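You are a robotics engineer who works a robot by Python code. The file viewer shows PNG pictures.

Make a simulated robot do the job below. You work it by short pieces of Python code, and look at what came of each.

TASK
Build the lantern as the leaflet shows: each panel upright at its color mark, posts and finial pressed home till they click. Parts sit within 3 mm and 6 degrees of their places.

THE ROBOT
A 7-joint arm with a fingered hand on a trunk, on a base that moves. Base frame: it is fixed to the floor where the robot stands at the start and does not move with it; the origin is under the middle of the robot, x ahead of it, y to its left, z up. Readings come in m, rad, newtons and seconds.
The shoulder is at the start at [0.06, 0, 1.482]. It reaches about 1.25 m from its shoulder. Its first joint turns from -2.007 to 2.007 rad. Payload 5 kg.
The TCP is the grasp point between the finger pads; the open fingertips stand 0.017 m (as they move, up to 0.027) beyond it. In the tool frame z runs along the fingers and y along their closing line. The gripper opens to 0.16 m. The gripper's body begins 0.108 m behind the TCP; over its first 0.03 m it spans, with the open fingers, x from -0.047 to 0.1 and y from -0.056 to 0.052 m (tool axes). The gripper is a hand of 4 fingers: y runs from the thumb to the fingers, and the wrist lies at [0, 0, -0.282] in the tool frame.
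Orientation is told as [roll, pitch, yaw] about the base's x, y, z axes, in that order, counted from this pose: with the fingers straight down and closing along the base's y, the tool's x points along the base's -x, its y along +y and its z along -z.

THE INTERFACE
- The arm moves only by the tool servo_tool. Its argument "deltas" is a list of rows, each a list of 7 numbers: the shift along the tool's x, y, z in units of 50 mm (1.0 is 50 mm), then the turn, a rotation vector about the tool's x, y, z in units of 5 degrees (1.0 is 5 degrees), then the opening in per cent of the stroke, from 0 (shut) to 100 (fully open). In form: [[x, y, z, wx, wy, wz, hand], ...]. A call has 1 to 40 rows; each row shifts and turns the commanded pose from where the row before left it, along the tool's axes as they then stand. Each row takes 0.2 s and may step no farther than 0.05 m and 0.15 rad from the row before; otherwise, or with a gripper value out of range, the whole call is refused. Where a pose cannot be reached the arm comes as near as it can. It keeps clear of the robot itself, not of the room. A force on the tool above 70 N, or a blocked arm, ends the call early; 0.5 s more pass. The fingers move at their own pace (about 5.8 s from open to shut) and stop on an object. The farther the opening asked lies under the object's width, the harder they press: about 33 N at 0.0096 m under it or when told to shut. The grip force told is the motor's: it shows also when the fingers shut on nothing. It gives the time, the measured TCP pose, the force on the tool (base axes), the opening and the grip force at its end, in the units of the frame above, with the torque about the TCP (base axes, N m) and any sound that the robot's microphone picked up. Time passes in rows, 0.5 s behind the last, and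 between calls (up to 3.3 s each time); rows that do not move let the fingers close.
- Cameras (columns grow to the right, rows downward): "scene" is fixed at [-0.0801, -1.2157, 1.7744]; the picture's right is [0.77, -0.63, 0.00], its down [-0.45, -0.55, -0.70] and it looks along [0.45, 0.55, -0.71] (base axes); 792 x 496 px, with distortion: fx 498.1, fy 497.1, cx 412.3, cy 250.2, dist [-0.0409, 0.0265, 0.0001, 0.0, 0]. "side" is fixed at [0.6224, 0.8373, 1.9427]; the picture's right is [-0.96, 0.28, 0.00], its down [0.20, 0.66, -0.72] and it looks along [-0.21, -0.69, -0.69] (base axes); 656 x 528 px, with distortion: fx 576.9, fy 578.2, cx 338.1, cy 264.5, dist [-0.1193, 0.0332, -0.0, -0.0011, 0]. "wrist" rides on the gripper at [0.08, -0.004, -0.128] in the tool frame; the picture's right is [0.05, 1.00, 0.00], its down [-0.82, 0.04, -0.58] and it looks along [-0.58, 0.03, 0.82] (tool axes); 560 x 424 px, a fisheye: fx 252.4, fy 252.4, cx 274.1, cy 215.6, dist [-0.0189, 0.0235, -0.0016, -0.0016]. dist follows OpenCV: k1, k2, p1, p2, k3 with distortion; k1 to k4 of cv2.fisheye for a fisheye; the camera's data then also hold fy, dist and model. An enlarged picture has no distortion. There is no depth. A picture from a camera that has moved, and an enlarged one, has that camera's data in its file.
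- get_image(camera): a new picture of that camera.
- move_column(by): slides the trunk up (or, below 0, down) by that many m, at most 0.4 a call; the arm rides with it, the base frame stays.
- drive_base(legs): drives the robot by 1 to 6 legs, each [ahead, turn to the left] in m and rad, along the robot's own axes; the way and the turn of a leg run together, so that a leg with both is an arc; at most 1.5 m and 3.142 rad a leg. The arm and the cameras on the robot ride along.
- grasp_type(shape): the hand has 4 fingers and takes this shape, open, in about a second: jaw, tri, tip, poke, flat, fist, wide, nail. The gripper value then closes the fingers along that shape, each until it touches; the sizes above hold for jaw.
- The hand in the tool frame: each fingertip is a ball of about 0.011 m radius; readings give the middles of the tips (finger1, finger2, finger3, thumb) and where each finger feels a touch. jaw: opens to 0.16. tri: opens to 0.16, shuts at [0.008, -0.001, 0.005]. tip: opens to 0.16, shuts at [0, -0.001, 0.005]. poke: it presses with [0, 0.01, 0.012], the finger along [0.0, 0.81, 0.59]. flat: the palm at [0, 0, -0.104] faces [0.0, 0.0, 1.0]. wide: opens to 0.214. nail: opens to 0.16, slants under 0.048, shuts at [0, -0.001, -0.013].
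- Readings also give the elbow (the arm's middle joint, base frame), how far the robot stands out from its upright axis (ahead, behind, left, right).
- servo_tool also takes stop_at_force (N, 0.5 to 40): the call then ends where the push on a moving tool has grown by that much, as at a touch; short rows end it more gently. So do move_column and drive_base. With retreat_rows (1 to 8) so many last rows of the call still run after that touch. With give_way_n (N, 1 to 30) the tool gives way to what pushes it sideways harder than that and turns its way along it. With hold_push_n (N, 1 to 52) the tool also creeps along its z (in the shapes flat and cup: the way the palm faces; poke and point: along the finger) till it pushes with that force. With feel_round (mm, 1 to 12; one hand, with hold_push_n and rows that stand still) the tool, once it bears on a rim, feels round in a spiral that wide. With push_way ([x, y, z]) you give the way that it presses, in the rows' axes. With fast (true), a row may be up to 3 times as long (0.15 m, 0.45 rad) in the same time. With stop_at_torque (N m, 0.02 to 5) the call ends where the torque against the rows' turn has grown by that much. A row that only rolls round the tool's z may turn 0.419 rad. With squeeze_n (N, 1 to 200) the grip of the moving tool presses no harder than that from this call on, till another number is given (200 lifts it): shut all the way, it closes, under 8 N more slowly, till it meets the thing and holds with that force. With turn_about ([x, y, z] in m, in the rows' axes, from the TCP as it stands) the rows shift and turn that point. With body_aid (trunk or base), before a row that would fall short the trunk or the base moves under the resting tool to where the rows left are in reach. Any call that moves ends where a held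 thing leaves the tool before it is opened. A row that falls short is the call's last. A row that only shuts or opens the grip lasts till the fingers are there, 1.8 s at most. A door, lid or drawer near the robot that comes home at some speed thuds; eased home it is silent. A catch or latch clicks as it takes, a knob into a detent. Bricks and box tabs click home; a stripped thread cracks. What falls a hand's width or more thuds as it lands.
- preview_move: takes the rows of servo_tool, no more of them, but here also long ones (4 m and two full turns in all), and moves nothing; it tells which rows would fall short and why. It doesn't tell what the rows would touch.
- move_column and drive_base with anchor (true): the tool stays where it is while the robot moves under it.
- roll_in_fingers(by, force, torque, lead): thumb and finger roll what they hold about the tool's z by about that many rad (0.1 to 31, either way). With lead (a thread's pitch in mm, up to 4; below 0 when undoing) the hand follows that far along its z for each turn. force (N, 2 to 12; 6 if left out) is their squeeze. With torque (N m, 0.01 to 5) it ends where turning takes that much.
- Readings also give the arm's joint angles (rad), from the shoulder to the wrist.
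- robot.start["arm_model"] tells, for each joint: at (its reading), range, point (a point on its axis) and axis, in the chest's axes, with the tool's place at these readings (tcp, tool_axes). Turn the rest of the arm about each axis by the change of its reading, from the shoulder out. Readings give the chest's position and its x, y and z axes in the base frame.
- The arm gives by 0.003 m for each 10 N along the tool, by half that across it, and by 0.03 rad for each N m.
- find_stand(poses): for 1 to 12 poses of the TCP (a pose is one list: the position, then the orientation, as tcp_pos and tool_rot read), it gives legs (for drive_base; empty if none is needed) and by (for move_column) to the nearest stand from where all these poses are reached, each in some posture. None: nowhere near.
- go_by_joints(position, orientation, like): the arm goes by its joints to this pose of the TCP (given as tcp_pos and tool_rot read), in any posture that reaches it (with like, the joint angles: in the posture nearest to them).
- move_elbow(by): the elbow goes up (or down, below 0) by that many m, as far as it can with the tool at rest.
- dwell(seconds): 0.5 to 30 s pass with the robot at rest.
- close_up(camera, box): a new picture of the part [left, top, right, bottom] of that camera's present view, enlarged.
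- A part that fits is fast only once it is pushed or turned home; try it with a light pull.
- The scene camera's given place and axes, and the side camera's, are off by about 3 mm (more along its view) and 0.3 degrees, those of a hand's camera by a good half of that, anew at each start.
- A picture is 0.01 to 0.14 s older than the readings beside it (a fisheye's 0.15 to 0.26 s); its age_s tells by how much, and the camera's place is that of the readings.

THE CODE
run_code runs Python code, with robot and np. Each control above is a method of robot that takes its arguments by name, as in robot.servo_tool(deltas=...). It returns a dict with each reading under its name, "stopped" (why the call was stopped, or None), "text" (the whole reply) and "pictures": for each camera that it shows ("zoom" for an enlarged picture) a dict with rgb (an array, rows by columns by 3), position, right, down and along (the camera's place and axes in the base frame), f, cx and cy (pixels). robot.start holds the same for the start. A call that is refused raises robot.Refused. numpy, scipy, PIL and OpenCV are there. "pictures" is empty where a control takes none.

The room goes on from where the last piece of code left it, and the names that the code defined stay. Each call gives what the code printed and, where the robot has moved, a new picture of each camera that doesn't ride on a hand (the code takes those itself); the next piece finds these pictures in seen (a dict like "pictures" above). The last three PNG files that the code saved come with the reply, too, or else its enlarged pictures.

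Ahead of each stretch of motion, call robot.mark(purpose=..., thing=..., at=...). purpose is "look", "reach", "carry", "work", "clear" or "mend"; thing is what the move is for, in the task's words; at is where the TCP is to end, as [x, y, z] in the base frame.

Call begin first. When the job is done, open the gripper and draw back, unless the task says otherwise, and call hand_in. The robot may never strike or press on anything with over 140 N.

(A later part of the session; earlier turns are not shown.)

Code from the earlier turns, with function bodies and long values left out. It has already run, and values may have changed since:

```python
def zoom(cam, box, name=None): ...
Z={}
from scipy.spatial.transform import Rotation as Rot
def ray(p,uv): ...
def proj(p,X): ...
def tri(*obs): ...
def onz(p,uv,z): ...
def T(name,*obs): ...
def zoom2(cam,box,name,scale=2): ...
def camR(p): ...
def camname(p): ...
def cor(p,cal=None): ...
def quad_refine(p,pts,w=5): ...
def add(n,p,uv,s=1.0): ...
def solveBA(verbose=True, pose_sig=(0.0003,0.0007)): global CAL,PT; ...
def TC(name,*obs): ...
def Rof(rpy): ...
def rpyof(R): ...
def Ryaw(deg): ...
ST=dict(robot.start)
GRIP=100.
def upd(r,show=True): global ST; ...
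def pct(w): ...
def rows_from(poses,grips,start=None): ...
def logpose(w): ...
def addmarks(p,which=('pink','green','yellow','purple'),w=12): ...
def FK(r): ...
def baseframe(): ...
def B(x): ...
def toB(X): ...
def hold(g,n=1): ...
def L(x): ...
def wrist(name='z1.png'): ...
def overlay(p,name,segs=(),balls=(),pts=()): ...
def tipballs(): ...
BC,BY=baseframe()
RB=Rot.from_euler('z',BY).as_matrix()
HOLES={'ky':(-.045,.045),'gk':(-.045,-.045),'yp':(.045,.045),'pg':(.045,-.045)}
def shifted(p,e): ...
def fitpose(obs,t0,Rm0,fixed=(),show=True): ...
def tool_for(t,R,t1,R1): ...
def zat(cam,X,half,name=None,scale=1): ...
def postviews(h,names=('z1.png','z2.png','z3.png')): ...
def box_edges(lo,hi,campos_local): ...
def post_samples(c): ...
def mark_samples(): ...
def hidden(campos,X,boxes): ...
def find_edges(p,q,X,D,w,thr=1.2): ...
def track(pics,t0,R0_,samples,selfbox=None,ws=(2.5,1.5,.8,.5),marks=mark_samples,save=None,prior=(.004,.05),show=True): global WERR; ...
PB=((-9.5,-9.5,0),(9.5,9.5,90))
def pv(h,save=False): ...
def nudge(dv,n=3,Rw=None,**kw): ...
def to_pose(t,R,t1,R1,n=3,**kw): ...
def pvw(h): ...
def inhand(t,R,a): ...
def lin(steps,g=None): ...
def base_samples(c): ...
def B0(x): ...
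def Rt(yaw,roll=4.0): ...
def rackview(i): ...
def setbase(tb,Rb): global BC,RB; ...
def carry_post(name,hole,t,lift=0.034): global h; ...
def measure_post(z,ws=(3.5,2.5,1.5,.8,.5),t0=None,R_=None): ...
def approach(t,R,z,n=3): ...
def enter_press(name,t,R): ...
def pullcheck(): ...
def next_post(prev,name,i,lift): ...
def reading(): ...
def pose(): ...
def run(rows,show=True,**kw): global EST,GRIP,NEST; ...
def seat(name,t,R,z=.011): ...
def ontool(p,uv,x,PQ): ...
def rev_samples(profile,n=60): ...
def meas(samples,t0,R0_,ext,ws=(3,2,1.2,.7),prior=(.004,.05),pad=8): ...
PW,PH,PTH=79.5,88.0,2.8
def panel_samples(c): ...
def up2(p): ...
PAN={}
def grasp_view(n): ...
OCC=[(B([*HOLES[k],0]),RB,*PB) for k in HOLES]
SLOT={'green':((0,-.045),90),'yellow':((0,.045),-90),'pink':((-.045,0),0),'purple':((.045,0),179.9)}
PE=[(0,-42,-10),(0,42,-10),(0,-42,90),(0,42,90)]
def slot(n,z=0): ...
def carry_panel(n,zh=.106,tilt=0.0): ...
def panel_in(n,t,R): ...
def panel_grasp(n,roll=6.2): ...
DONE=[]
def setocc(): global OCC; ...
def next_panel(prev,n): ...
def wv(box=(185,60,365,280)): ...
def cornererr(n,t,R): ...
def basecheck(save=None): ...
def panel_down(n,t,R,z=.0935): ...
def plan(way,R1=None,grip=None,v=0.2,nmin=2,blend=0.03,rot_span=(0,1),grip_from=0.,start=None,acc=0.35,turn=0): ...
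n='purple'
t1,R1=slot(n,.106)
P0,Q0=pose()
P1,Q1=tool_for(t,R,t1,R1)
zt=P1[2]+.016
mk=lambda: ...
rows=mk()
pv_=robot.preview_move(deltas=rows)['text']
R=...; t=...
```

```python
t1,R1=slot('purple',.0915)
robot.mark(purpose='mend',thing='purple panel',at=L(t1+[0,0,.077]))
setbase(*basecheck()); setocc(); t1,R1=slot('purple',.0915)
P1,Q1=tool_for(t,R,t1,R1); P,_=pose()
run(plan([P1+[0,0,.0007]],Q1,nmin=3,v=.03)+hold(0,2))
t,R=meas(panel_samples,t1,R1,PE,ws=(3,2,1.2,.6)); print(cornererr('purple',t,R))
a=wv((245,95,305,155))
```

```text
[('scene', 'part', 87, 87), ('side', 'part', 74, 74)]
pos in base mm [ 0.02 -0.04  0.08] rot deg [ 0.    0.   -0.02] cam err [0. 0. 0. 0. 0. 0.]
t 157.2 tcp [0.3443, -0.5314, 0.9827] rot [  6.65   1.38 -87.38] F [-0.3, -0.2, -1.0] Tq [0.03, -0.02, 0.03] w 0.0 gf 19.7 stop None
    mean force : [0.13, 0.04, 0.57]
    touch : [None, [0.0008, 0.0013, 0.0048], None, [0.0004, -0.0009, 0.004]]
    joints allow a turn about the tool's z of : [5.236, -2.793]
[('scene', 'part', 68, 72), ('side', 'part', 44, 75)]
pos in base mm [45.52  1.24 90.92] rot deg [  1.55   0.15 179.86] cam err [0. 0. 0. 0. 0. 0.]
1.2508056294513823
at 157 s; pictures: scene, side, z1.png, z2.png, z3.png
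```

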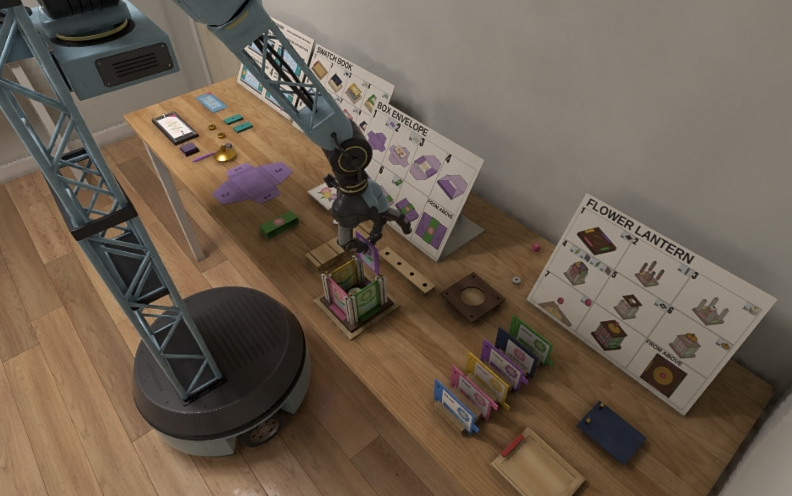

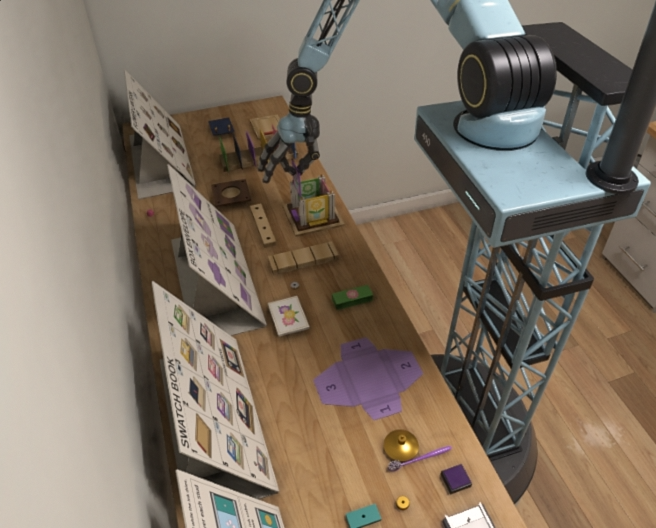

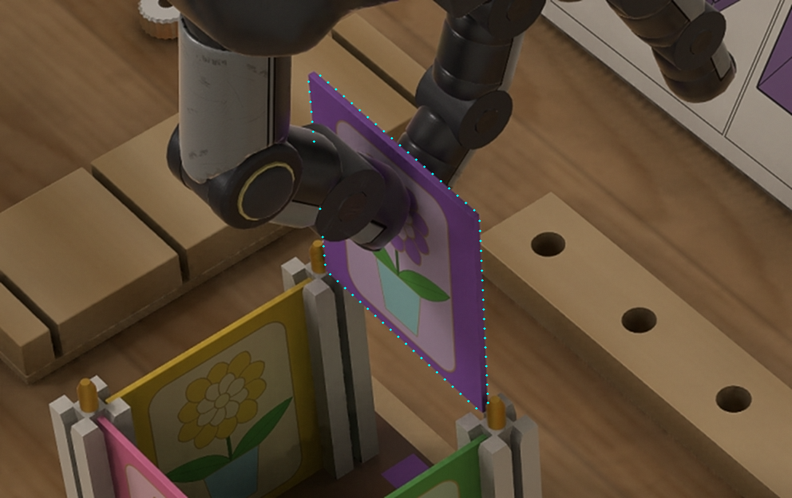

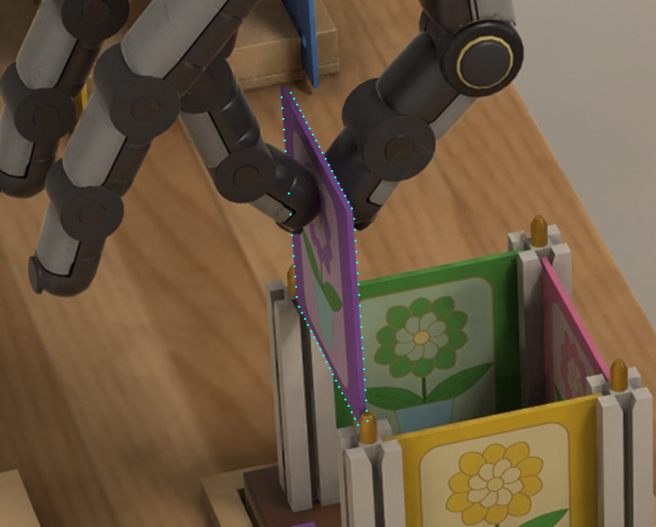

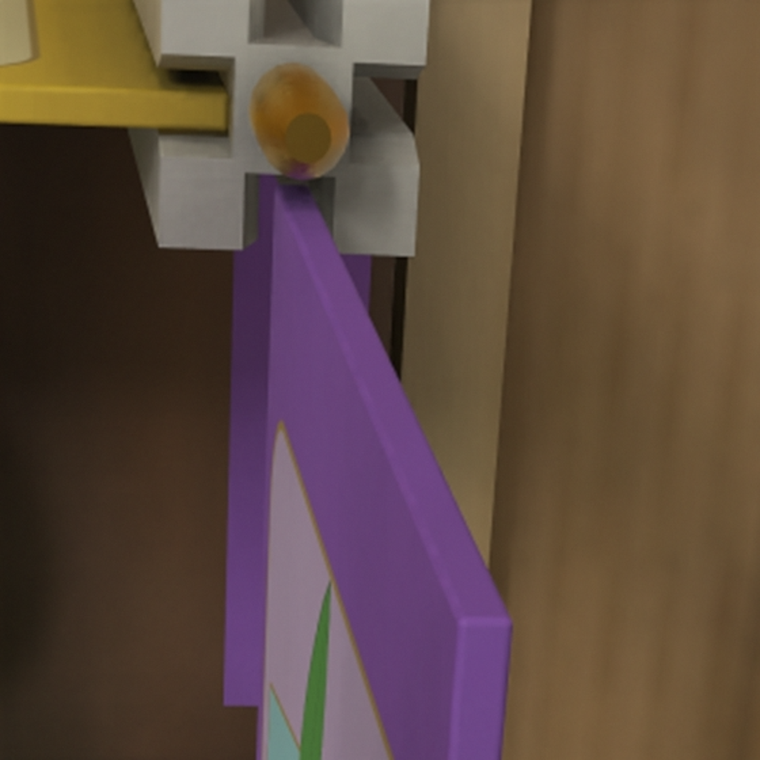

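```python
OCCs=OCC
for k in ('pg','yp'):
    hh=B([*HOLES[k],0]); OCC=[o for o in OCCs if np.linalg.norm(o[0]-hh)>.01]
    tt,RR=track(pv(hh),hh,RB,post_samples,PB,ws=(1.2,.8,.5)); print(k,'top',toB(tt+RR@[0,0,.09])*1000)
OCC=OCCs
print([ (toB(t+R@[0,j*PW/2000,0])*1000).round(2) for j in(-1,1)])
c=B([.045,-.042,.09]); zat('scene',[c],7,'z1.png'); zat('side',[c],7,'z2.png'); zat('side',[B([.045,.042,.09])],7,'z3.png');
```

```text
[('scene', 'part', 70, 75), ('side', 'part', 71, 79)]
pos in base mm [ 44.96 -45.09  -0.17] rot deg [-0.05  0.09 -0.45] cam err [0. 0. 0. 0. 0. 0.]
pg top [ 45.1079 -45.0049  89.8277]
[('scene', 'part', 54, 58), ('side', 'part', 92, 97)]
pos in base mm [45.07 45.18 -0.21] rot deg [ 0.1   0.01 -0.35] cam err [0. 0. 0. 0. 0. 0.]
yp top [45.0858 45.0165 89.7857]
[array([45.62, 40.97, 91.99]), array([ 45.42, -38.5 ,  89.85])]
at 157 s; pictures: z1.png, z2.png, z3.png
```

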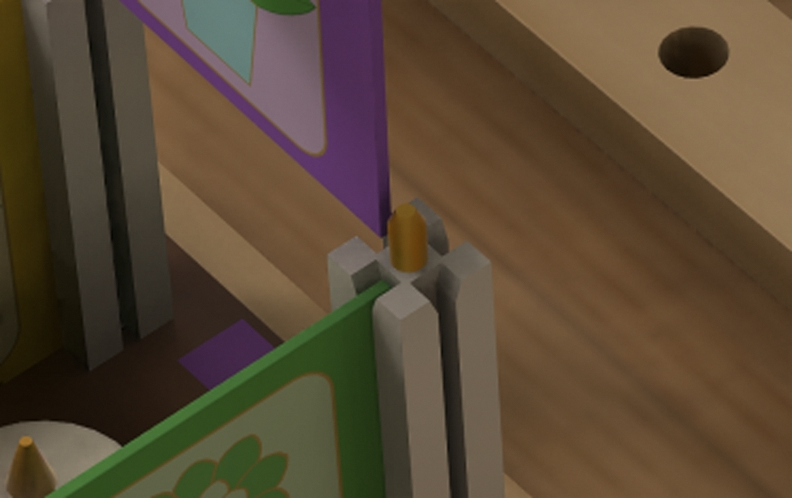

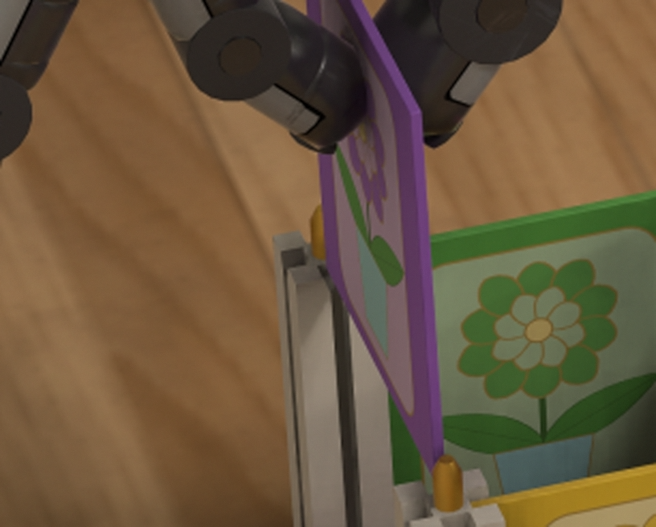

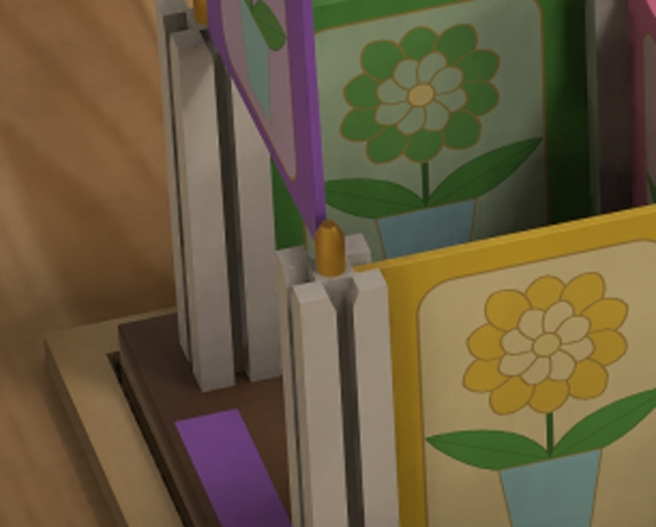

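```python
robot.mark(purpose='work',thing='purple panel',at=L(slot('purple',.077)[0]))
dv=RB@np.array([-.0003,-.0012,0])
r=run(lin([dv*.4+[0,0,-.0008],dv*.6+[0,0,-.0006]]+[[0,0,-.0012]]*2+[[0,0,-.002]]*3),stop_at_force=3.5)
t,R=meas(panel_samples,t+[0,0,-.0098 if not r['stopped'] else -.003]+dv,R,PE,ws=(3,2,1.2,.6))
a=wv()
```

```text
t 159.0 tcp [0.3439, -0.5318, 0.9734] rot [  6.65   1.38 -87.38] F [-0.3, -0.6, -1.0] Tq [0.01, -0.01, 0.01] w 0.0 gf 20.3 stop None
    touch : [None, [-0.0005, 0.0007, 0.0054], None, [-0.0013, -0.0008, 0.0037]]
    joints allow a turn about the tool's z of : [5.236, -2.793]
[('scene', 'part', 63, 65), ('side', 'part', 44, 67)]
pos in base mm [45.86  0.82 81.48] rot deg [  1.5    0.1  179.84] cam err [0. 0. 0. 0. 0. 0.]
at 159 s; pictures: scene, side, z1.png, z2.png, z3.png
```

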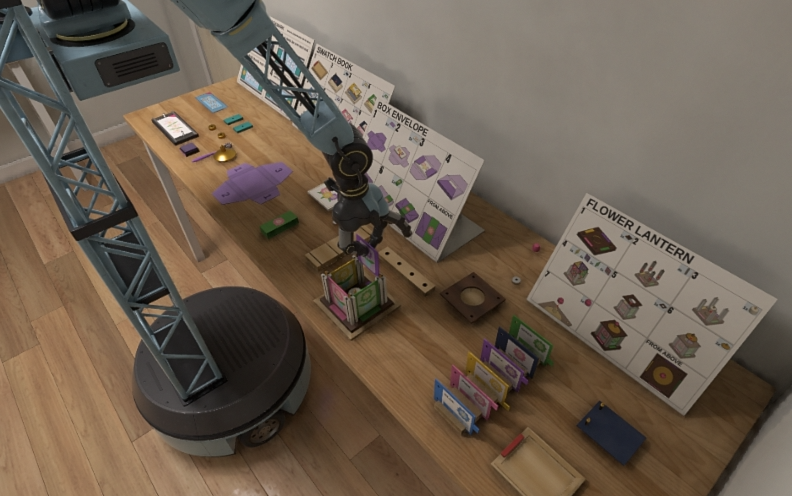

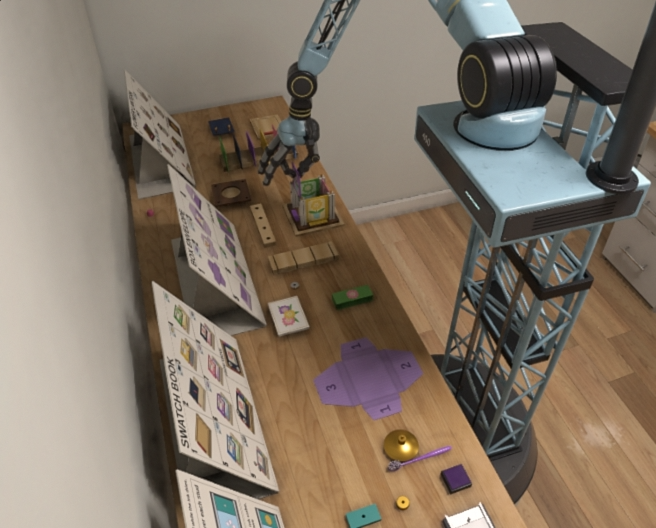

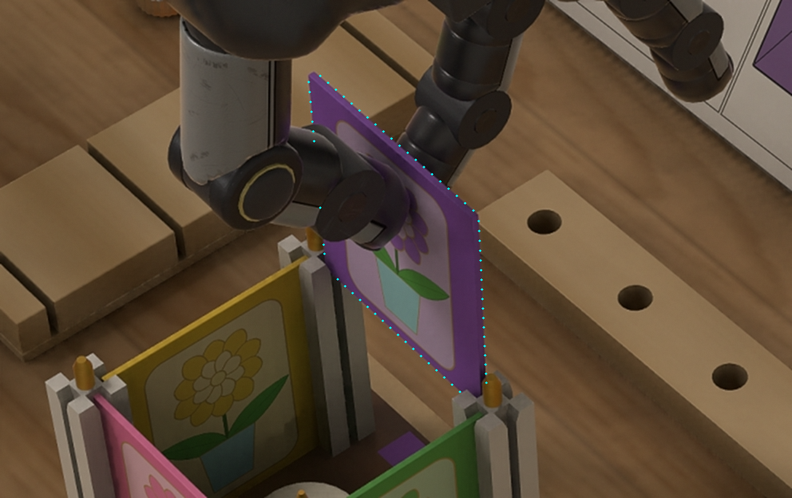

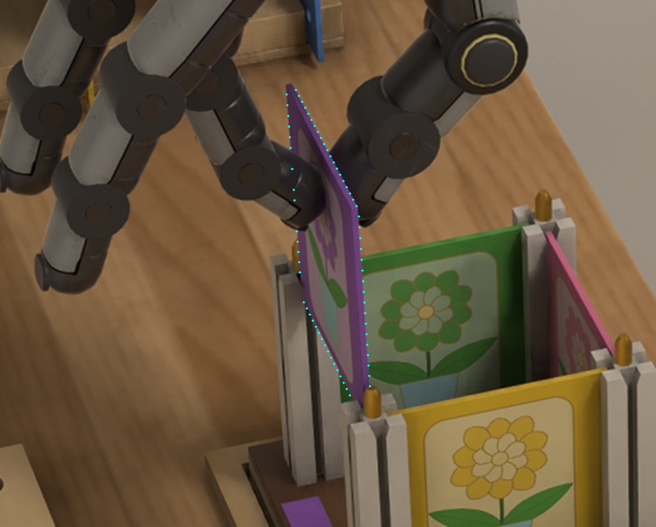

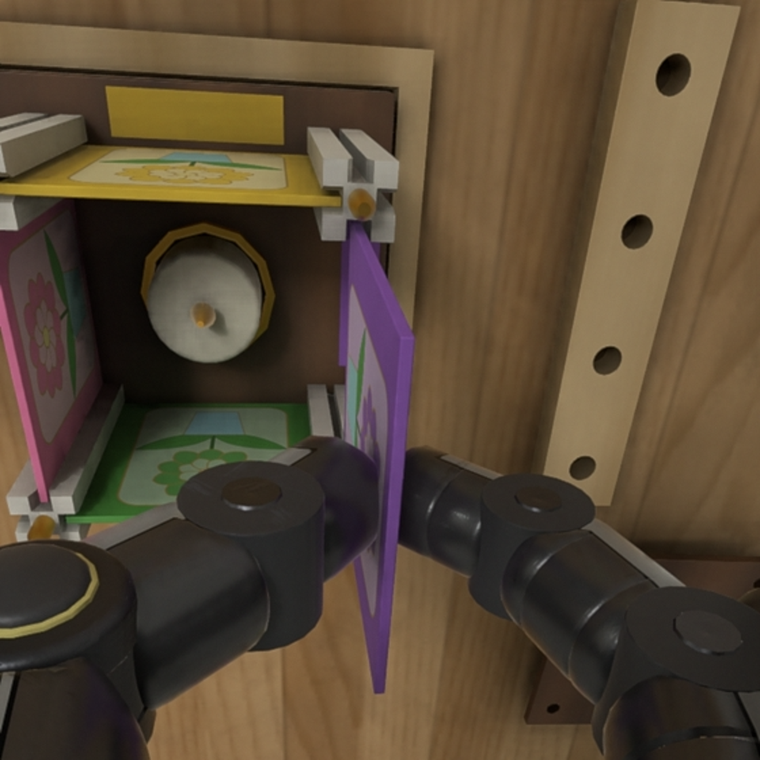

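```python
setbase(*basecheck()); setocc()
t1,R1=slot('purple',.060); P1,Q1=tool_for(t,R,t1,R1); P,Q=pose(); rv=Rot.from_matrix(Q.T@Q1).as_rotvec()
poses=[(P+(P1-P)*u,Q@Rot.from_rotvec(rv*u).as_matrix()) for u in np.arange(1,6)/5]
zs=list(np.linspace(.06,.003,13)[1:])+[.001,0,-.0008,-.0008,-.0008]
poses+=[(P1+[0,0,z-.06],Q1) for z in zs]
r=run(rows_from(poses,[0]*len(poses)),stop_at_force=4.5)
print(toB(reading()[0])*1000)
t,R=meas(panel_samples,*slot('purple'),PE,ws=(1.2,.6),prior=(.001,.005)); a=wv()
```

```text
[('scene', 'part', 87, 87), ('side', 'part', 74, 74)]
pos in base mm [ 0.   -0.    0.08] rot deg [0. 0. 0.] cam err [0. 0. 0. 0. 0. 0.]
t 163.5 tcp [0.3418, -0.5303, 0.891] rot [  6.7    0.11 -87.43] F [2.4, -0.5, 0.3] Tq [0.01, -0.02, -0.01] w 0.0 gf 20.2 stop None
    mean force : [2.27, -0.83, 0.4]
    touch : [None, [0.0007, 0.0012, 0.0057], None, [0.0004, 0.0, 0.0041]]
    joints allow a turn about the tool's z of : [5.411, -2.967]
[43.2827 -0.2056 74.7217]
[('scene', 'part', 17, 19), ('side', 'part', 26, 26)]
pos in base mm [44.32  0.01  0.13] rot deg [   0.06    0.06 -179.99] cam err [0. 0. 0. 0. 0. 0.]
at 164 s; pictures: scene, side, z1.png, z2.png, z3.png
```

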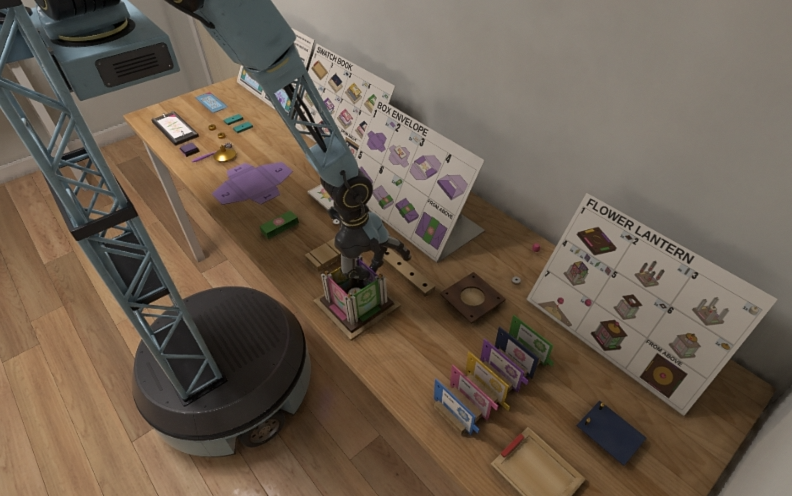

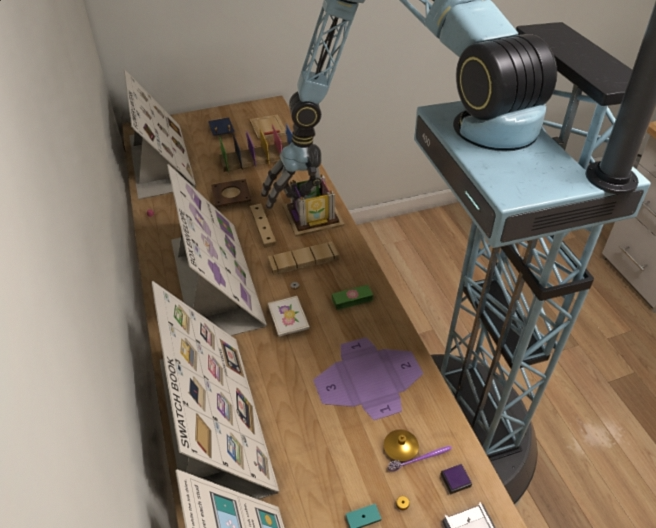

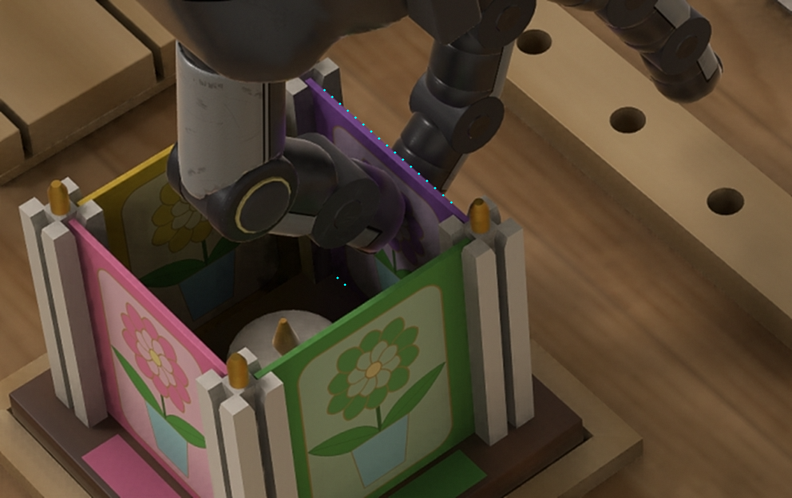

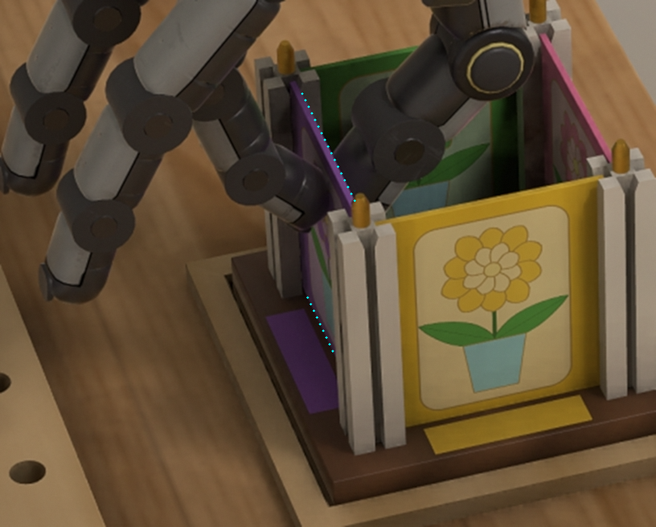

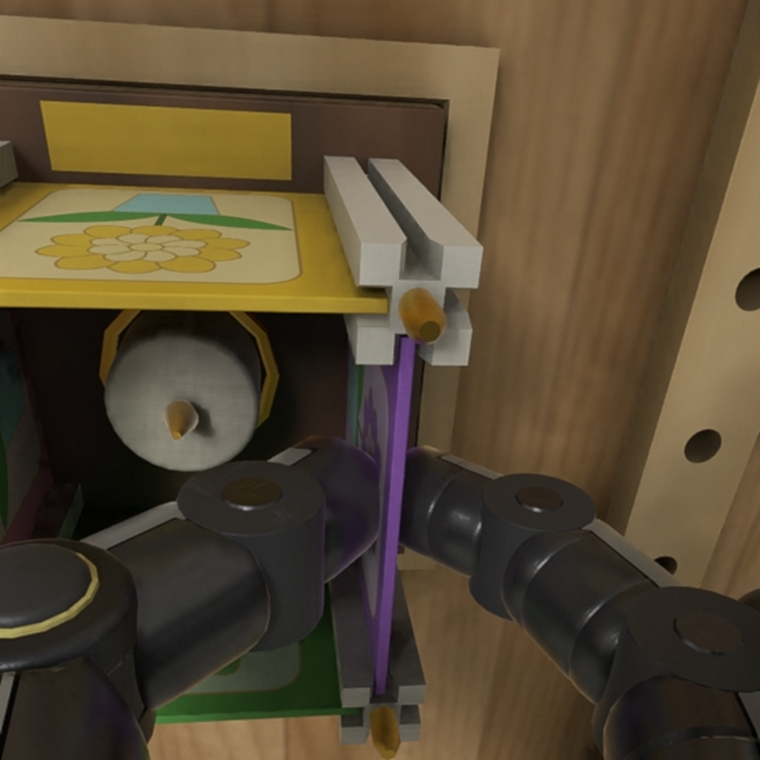

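```python
RW,RT=115.,4.5
def roof_samples(c):
    S=[]
    for a,b,ax,nv in box_edges((-RW/2,-RW/2,-RT),(RW/2,RW/2,0),c):
        if ax==2 or nv==2: continue
        for f in np.linspace(.03,.97,22): S.append((a+(b-a)*f,(b-a)/np.linalg.norm(b-a)))
    for i in(-45,45):
        for j in(-45,45):
            for an in np.linspace(0,6.283,10,endpoint=False): S.append((np.array([i+HR*np.cos(an),j+HR*np.sin(an),0]),np.array([-np.sin(an),np.cos(an),0])))
    return np.array([s[0] for s in S])/1000,np.array([s[1] for s in S])
rc=np.mean([PT[k] for k in('rh++','rh+-','rh-+','rh--')],0); e=PT['rh++']+PT['rh+-']-PT['rh-+']-PT['rh--']; ry=np.arctan2(e[1],e[0]); print(rc,np.degrees(ry))
HR=np.linalg.norm(onz(cor(Z['d_roof']),(474.5,305),rc[2])-onz(cor(Z['d_roof']),(500.5,303),rc[2]))*500; print('hole r',HR)
print('bottom corner',TC('c',(Z['s_roof'],(132,227)),(Z['d_roof'],(538,339))))
RE=[(i*60,j*60,k) for i in(-1,1) for j in(-1,1) for k in(-15,0)]
rt,rR=meas(roof_samples,rc,Rot.from_euler('z',ry).as_matrix(),RE,ws=(1.2,.8,.5),pad=3); print(rt)
zat('wrist',[rt+rR@np.array(e)/1000 for e in RE],4,'z3.png');
```

```text
[ 0.5284 -0.7042  0.8194] -1.0772768901470664
hole r 3.828747094103511
c [ 0.4725 -0.6451  0.8137] res mm [-0.2  0.1 -0.1]
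bottom corner [ 0.4725 -0.6451  0.8137]
[('scene', 'part', 70, 83), ('side', 'part', 75, 92)]
pos in base mm [ 222.09 -182.26    2.72] rot deg [-0.09  0.11 -3.63] cam err [0. 0. 0. 0. 0. 0.]
[ 0.5284 -0.7041  0.8197]
at 164 s; pictures: z1.png, z2.png, z3.png
```

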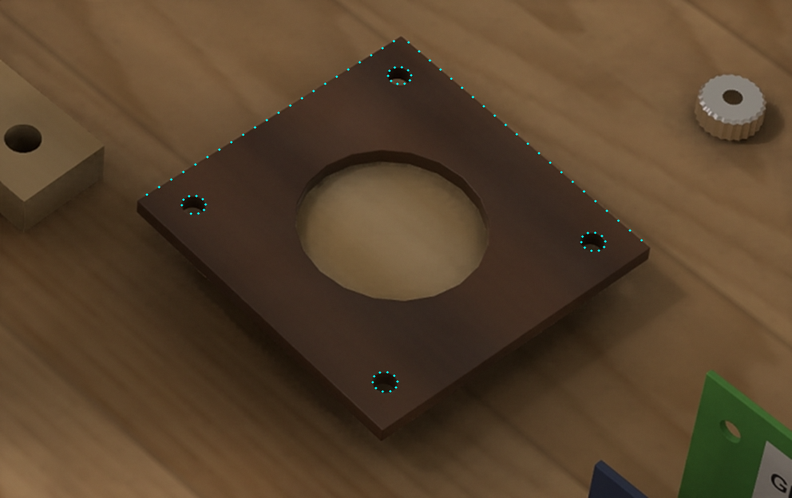

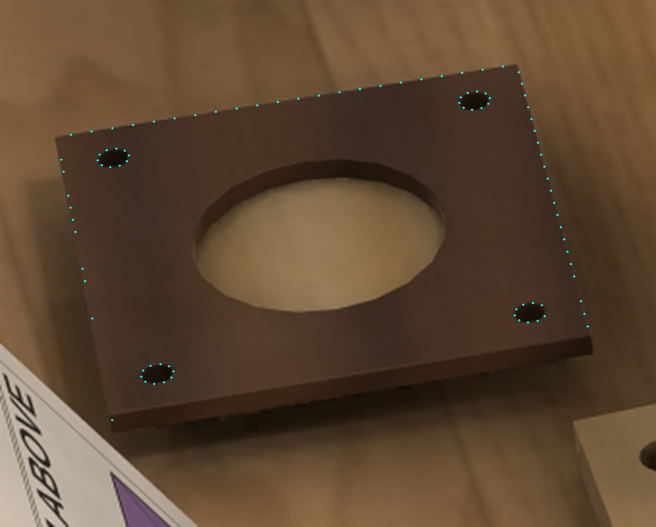

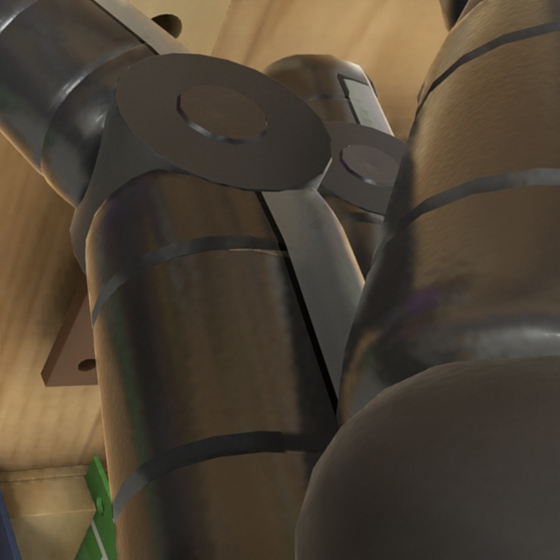

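```python
RT=5.5; HR=3.6; DONE.append('purple'); setocc()
ryaw=np.degrees(Rot.from_matrix(rR).as_euler('zyx')[0])
Qg=Rof(np.radians([0.8,0,270+ryaw])); g=rt-[0,0,.0029]-Qg@[0,-.0005,.005]
mk=lambda: plan([[*pose()[0][:2],BC[2]+.145],[g[0],g[1],BC[2]+.125],g+[0,0,.065]],Qg,pct(.1),v=0.22,blend=0.035,rot_span=(.15,.9),grip_from=.13)
pv_=robot.preview_move(deltas=mk()+[[0,0,.65,0,0,0,50]]*2)['text']; print(pv_)
if pv_.startswith('every'):
    robot.mark(purpose='clear',thing='purple panel',at=L(slot('purple',.14)[0]))
    run(hold(pct(0.018),1))
    robot.mark(purpose='reach',thing='roof plate',at=L(g))
    run(mk())
    r=upd(robot.grasp_type(shape='jaw')); GRIP=100.; print(r['fingertips'])
    run(plan([g+[0,0,.004]],Qg,pct(.132),v=.1)+hold(pct(.132),1)); print(ST['fingertips'],(pose()[0]-g)*1000,(reading()[0]-g)*1000)
    setbase(*basecheck()); setocc()
    pts=[rt+rR@np.array([i*.085,j*.06,0]) for i in(-1,1) for j in(-1,1)]
    overlay(zat('scene',pts,3),'z1.png',balls=tipballs()); overlay(zat('side',pts,3),'z2.png',balls=tipballs())
    a=zat('wrist',pts,2,None,2); overlay(a,'z3.png',balls=tipballs())
```

```text
every row is in reach
fingertips at the last pose, as now bent (base frame): [[0.625, -0.676, 0.82], [0.539, -0.704, 0.816], [0.624, -0.736, 0.82], [0.519, -0.704, 0.819]]
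t 165.2 tcp [0.3416, -0.5305, 0.8908] rot [  6.7    0.11 -87.55] F [0.5, -0.1, 0.5] Tq [-0.01, -0.01, -0.03] w 0.0175 gf 0.0 stop None
    mean force : [0.77, -0.09, 0.3]
    joints allow a turn about the tool's z of : [5.411, -2.967]
t 168.2 tcp [0.5316, -0.7042, 0.8876] rot [  0.69   0.17 -90.99] F [-0.1, -0.6, -0.8] Tq [0.01, 0.0, 0.0] w 0.1003 gf 0.0 stop None
    joints allow a turn about the tool's z of : [4.189, -2.443]
t 169.1 tcp [0.5318, -0.7045, 0.8874] rot [  0.8    0.17 -90.99] F [-0.1, -0.3, 0.2] Tq [0.01, -0.04, -0.01] w 0.1601 gf 0.1 stop None
[[0.0297, 0.0913, 0.0056], [-0.0002, 0.0896, 0.0072], [-0.0299, 0.0886, 0.0085], [0.0, -0.0908, 0.0045]]
t 170.7 tcp [0.5288, -0.7043, 0.8264] rot [  0.8    0.17 -90.99] F [-0.2, 0.3, 0.5] Tq [0.0, 0.02, 0.01] w 0.1321 gf 0.0 stop None
    joints allow a turn about the tool's z of : [4.014, -2.443]
[[0.0298, 0.0755, 0.006], [-0.0001, 0.0757, 0.0074], [-0.0296, 0.0778, 0.0067], [-0.0003, -0.0784, 0.0031]] [ 0.0759 -0.0161  4.0868] [ 0.3794 -0.0807  4.434 ]
[('scene', 'part', 79, 79), ('side', 'part', 74, 74)]
pos in base mm [-0.02  0.02  0.08] rot deg [0.   0.   0.02] cam err [0. 0. 0. 0. 0. 0.]
at 171 s; pictures: scene, side, z1.png, z2.png, z3.png
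```

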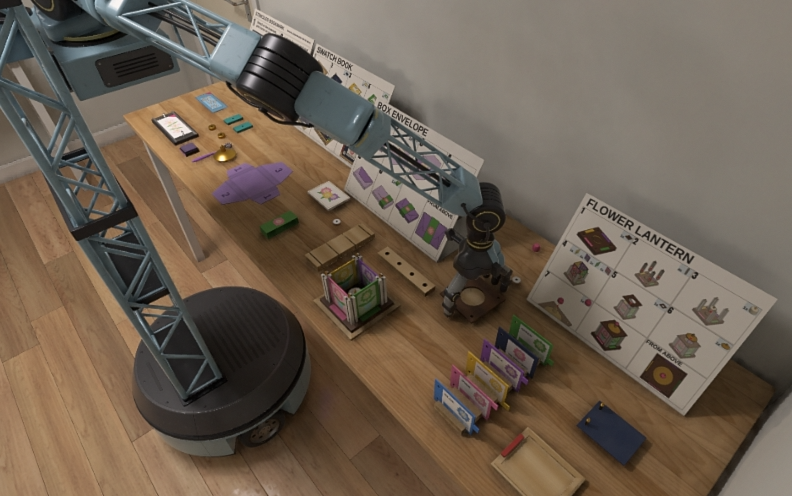

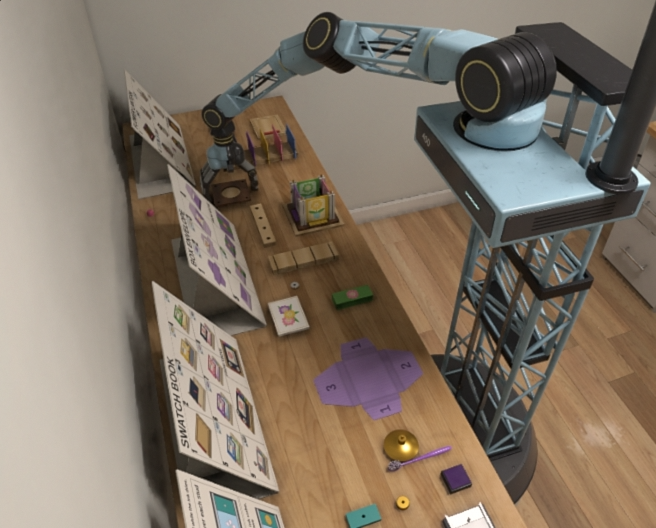

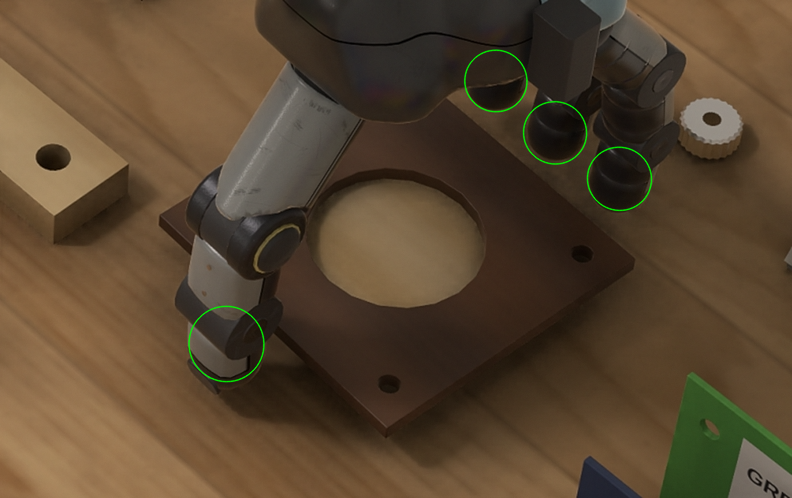

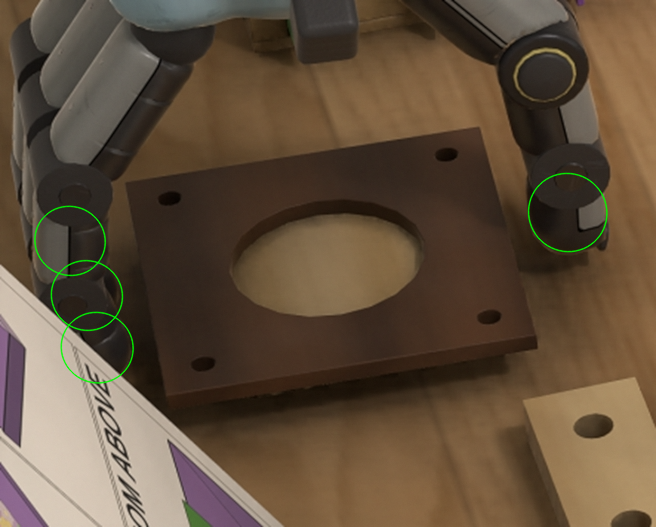

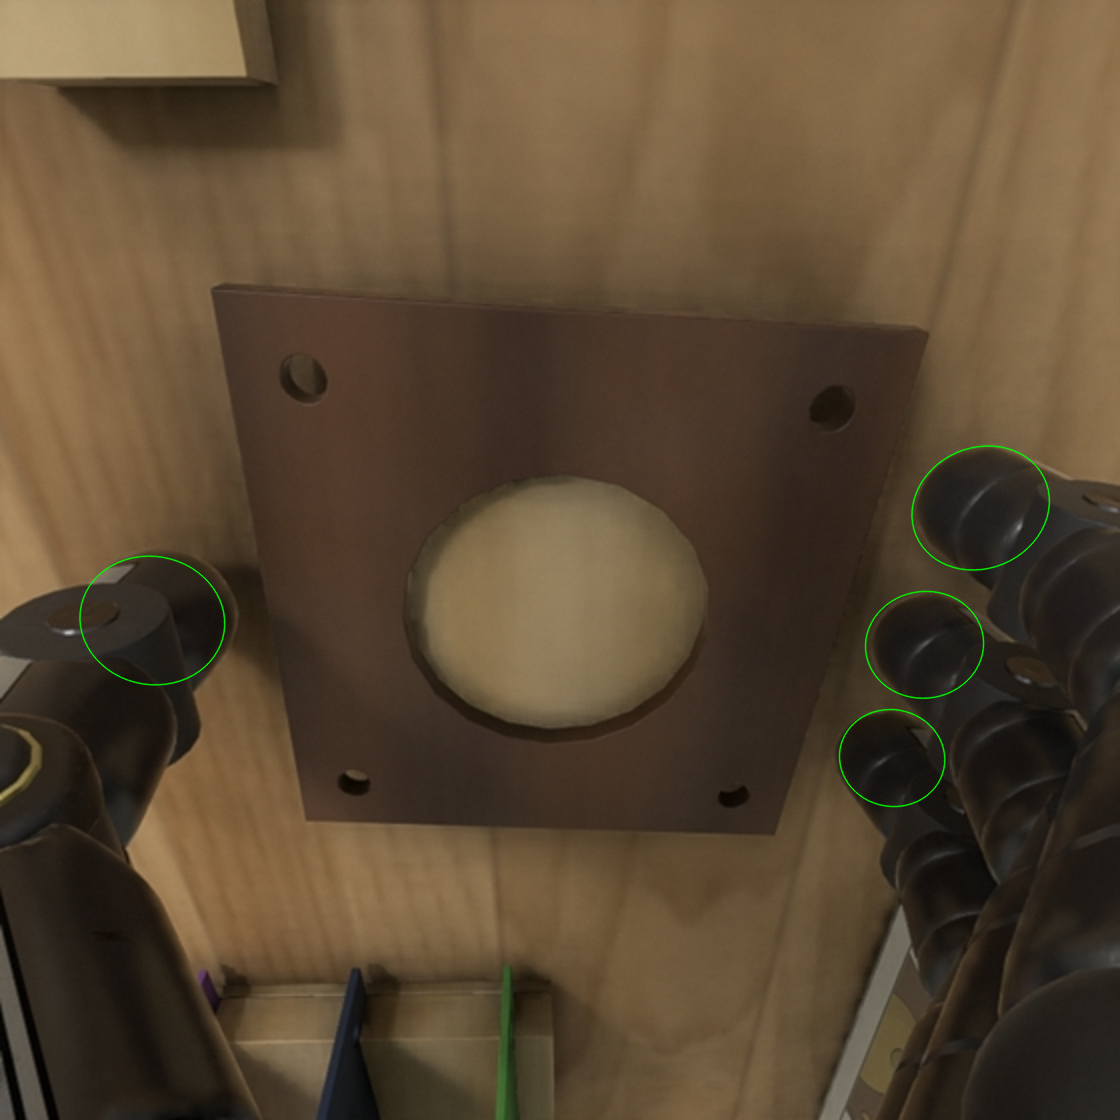

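```python
run(lin([[0,0,-.0025],[0,0,-.0023]],pct(.122))+hold(0,1),squeeze_n=18); print(ST['fingertips'])
t,R=meas(roof_samples,rt,rR,RE,ws=(2,1.2,.8,.5),pad=3)
t1=BC+[0,0,.101+.0055+.008]; P1,Q1=tool_for(t,R,t1,RB); P0,_=pose()
if ST['grasp_force']>10 and abs(ST['grip_width']-.113)<.005:
    robot.mark(purpose='carry',thing='roof plate',at=L(P1-[0,0,.019]))
    zt=P1[2]+.022
    run(plan([[P0[0],P0[1],zt],[P1[0],P1[1],zt],P1],Q1,v=0.18,blend=0.05,rot_span=(.2,.9))+hold(0,2))
    t,R=meas(roof_samples,t1,RB,RE,ws=(4,3,2,1.2,.6),pad=6)
    a=zat('wrist',[t1+RB@np.array(e)/1000 for e in RE],6,'z3.png',2)
```

```text
t 173.5 tcp [0.5284, -0.705, 0.8208] rot [  0.92   0.23 -90.87] F [0.4, 0.3, 0.1] Tq [0.02, -0.02, 0.02] w 0.1101 gf 17.5 stop None
    touch : [[0.0301, 0.0573, 0.0059], [0.0002, 0.0574, 0.0068], [-0.0298, 0.0562, 0.0059], [0.0002, -0.0584, 0.0045]]
    joints allow a turn about the tool's z of : [4.014, -2.443]
[[0.03, 0.0661, 0.007], [-0.0001, 0.0644, 0.0071], [-0.0296, 0.064, 0.0056], [-0.0004, -0.0688, 0.0045]]
[('scene', 'part', 43, 69), ('side', 'part', 76, 110)]
pos in base mm [ 221.03 -182.69    2.32] rot deg [-0.38  0.11 -4.2 ] cam err [0. 0. 0. 0. 0. 0.]
t 177.8 tcp [0.2996, -0.5308, 0.9327] rot [  0.92   0.4  -86.97] F [-0.7, 1.5, -0.3] Tq [-0.01, 0.0, 0.0] w 0.1098 gf 17.7 stop None
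    mean force : [-0.14, 0.07, -0.43]
    touch : [[0.0301, 0.0573, 0.0065], [0.0006, 0.0565, 0.0073], [-0.0293, 0.0563, 0.0064], [0.0001, -0.0587, 0.0038]]
    joints allow a turn about the tool's z of : [5.236, -2.793]
[('scene', 'part', 52, 92), ('side', 'part', 77, 97)]
pos in base mm [  0.52   0.48 114.3 ] rot deg [-0.44  0.03 -0.11] cam err [0. 0. 0. 0. 0. 0.]
at 178 s; pictures: scene, side, z1.png, z2.png, z3.png
```

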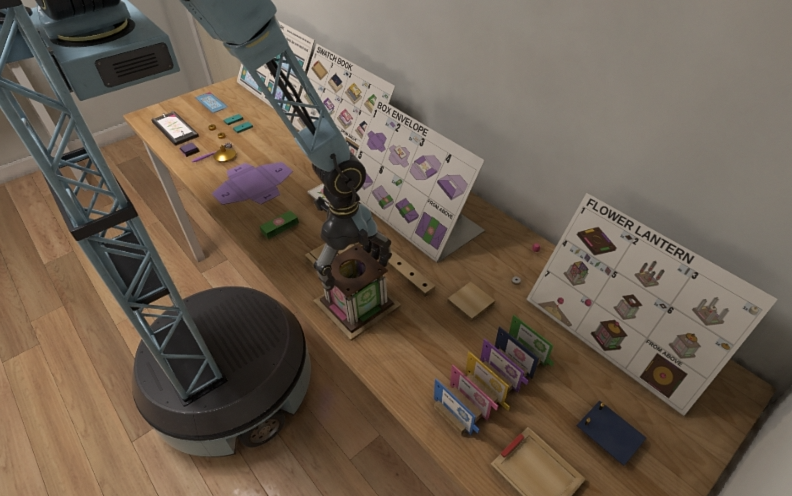

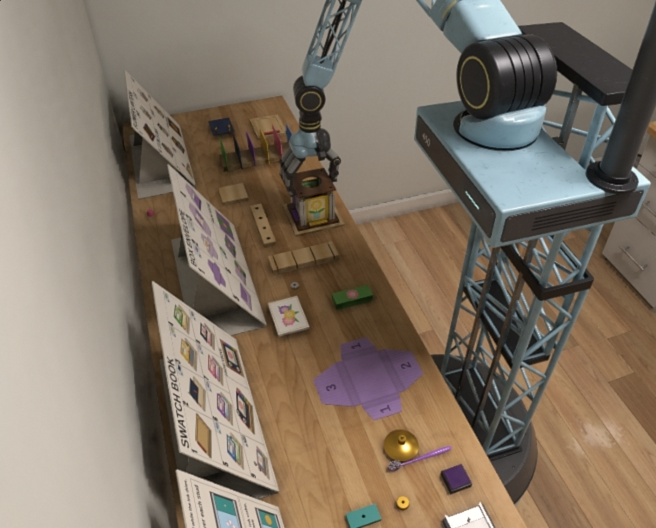

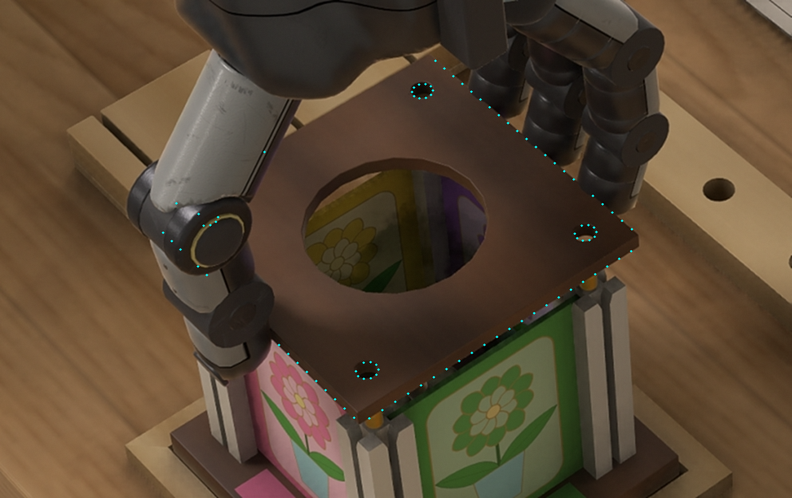

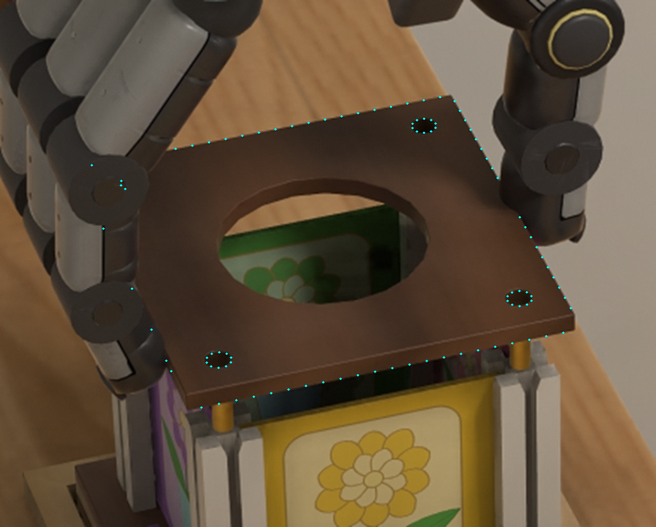

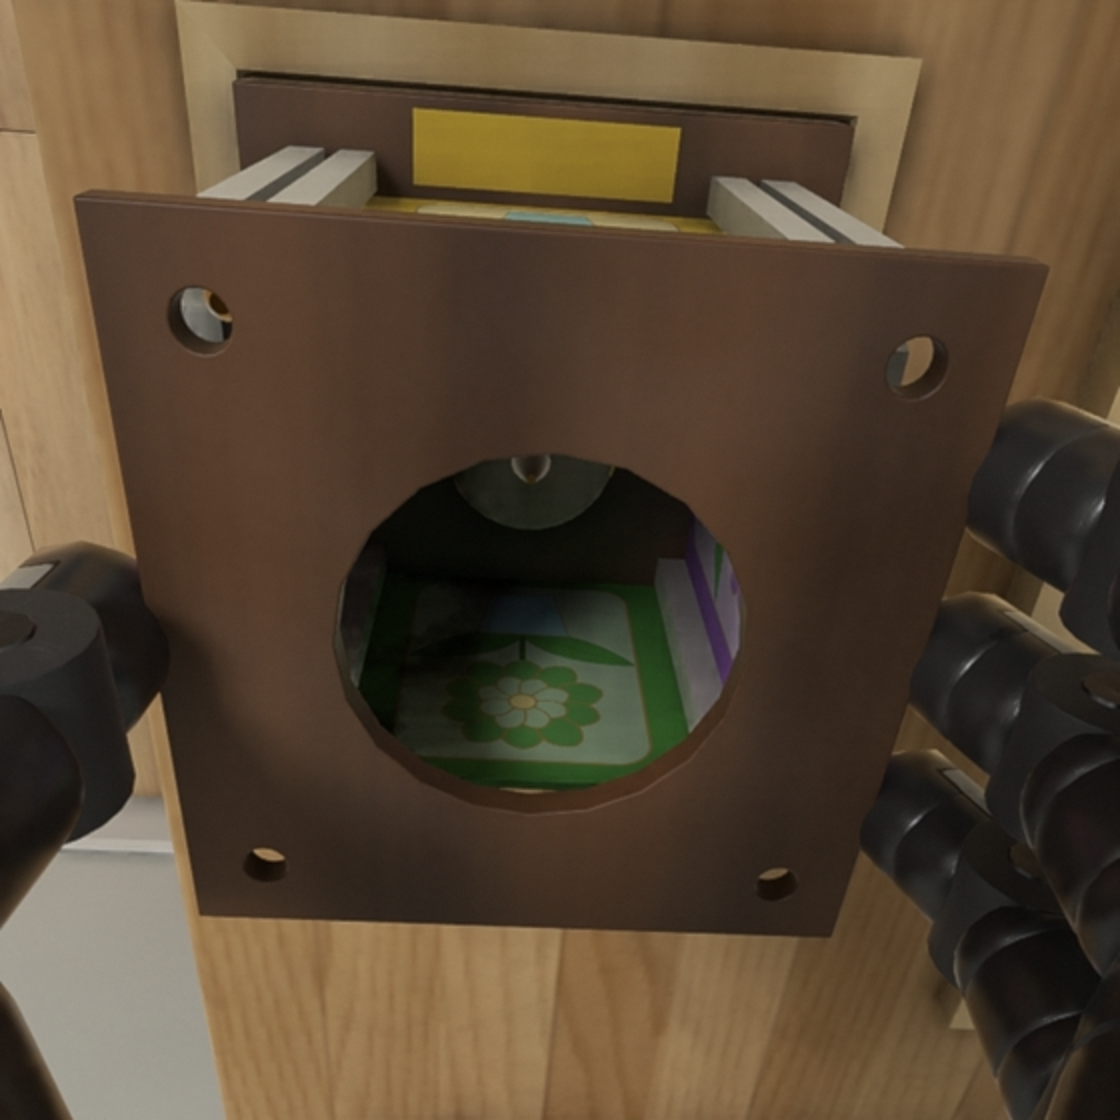

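```python
r=run(lin([[-.0003,-.0003,-.003],[0,0,-.003]]+[[0,0,-.002]]*6+[[0,0,-.001]]*2+[[0,0,0]]*2),stop_at_force=4)
OCC=[]
t,R=meas(roof_samples,BC+[0,0,.0955],RB,RE,ws=(3,2,1.2,.6),pad=6)
a=zat('wrist',[t+RB@np.array(e)/1000 for e in RE],6,'z3.png',1)
```

```text
t 180.6 tcp [0.2997, -0.5308, 0.914] rot [  1.03   0.4  -86.97] F [-0.2, -0.4, 1.5] Tq [0.05, -0.03, -0.02] w 0.1097 gf 18.2 stop stopped in row 11: the force on the tool changed by as much as was asked; the commanded pose now lies on the row's line, as far along as the tool got
    touch : [[0.03, 0.0576, 0.0059], [-0.0005, 0.057, 0.007], [-0.0301, 0.0566, 0.0059], [0.0002, -0.0589, 0.0044]]
    joints allow a turn about the tool's z of : [5.236, -2.793]
    stopped in row 11 : the force on the tool changed by as much as was asked; the commanded pose now lies on the row's line, as far along as the tool got
[('scene', 'part', 66, 101), ('side', 'part', 72, 96)]
pos in base mm [ 0.25  0.42 95.31] rot deg [-0.32  0.01 -0.13] cam err [0. 0. 0. 0. 0. 0.]
at 181 s; pictures: scene, side, z1.png, z2.png, z3.png
```

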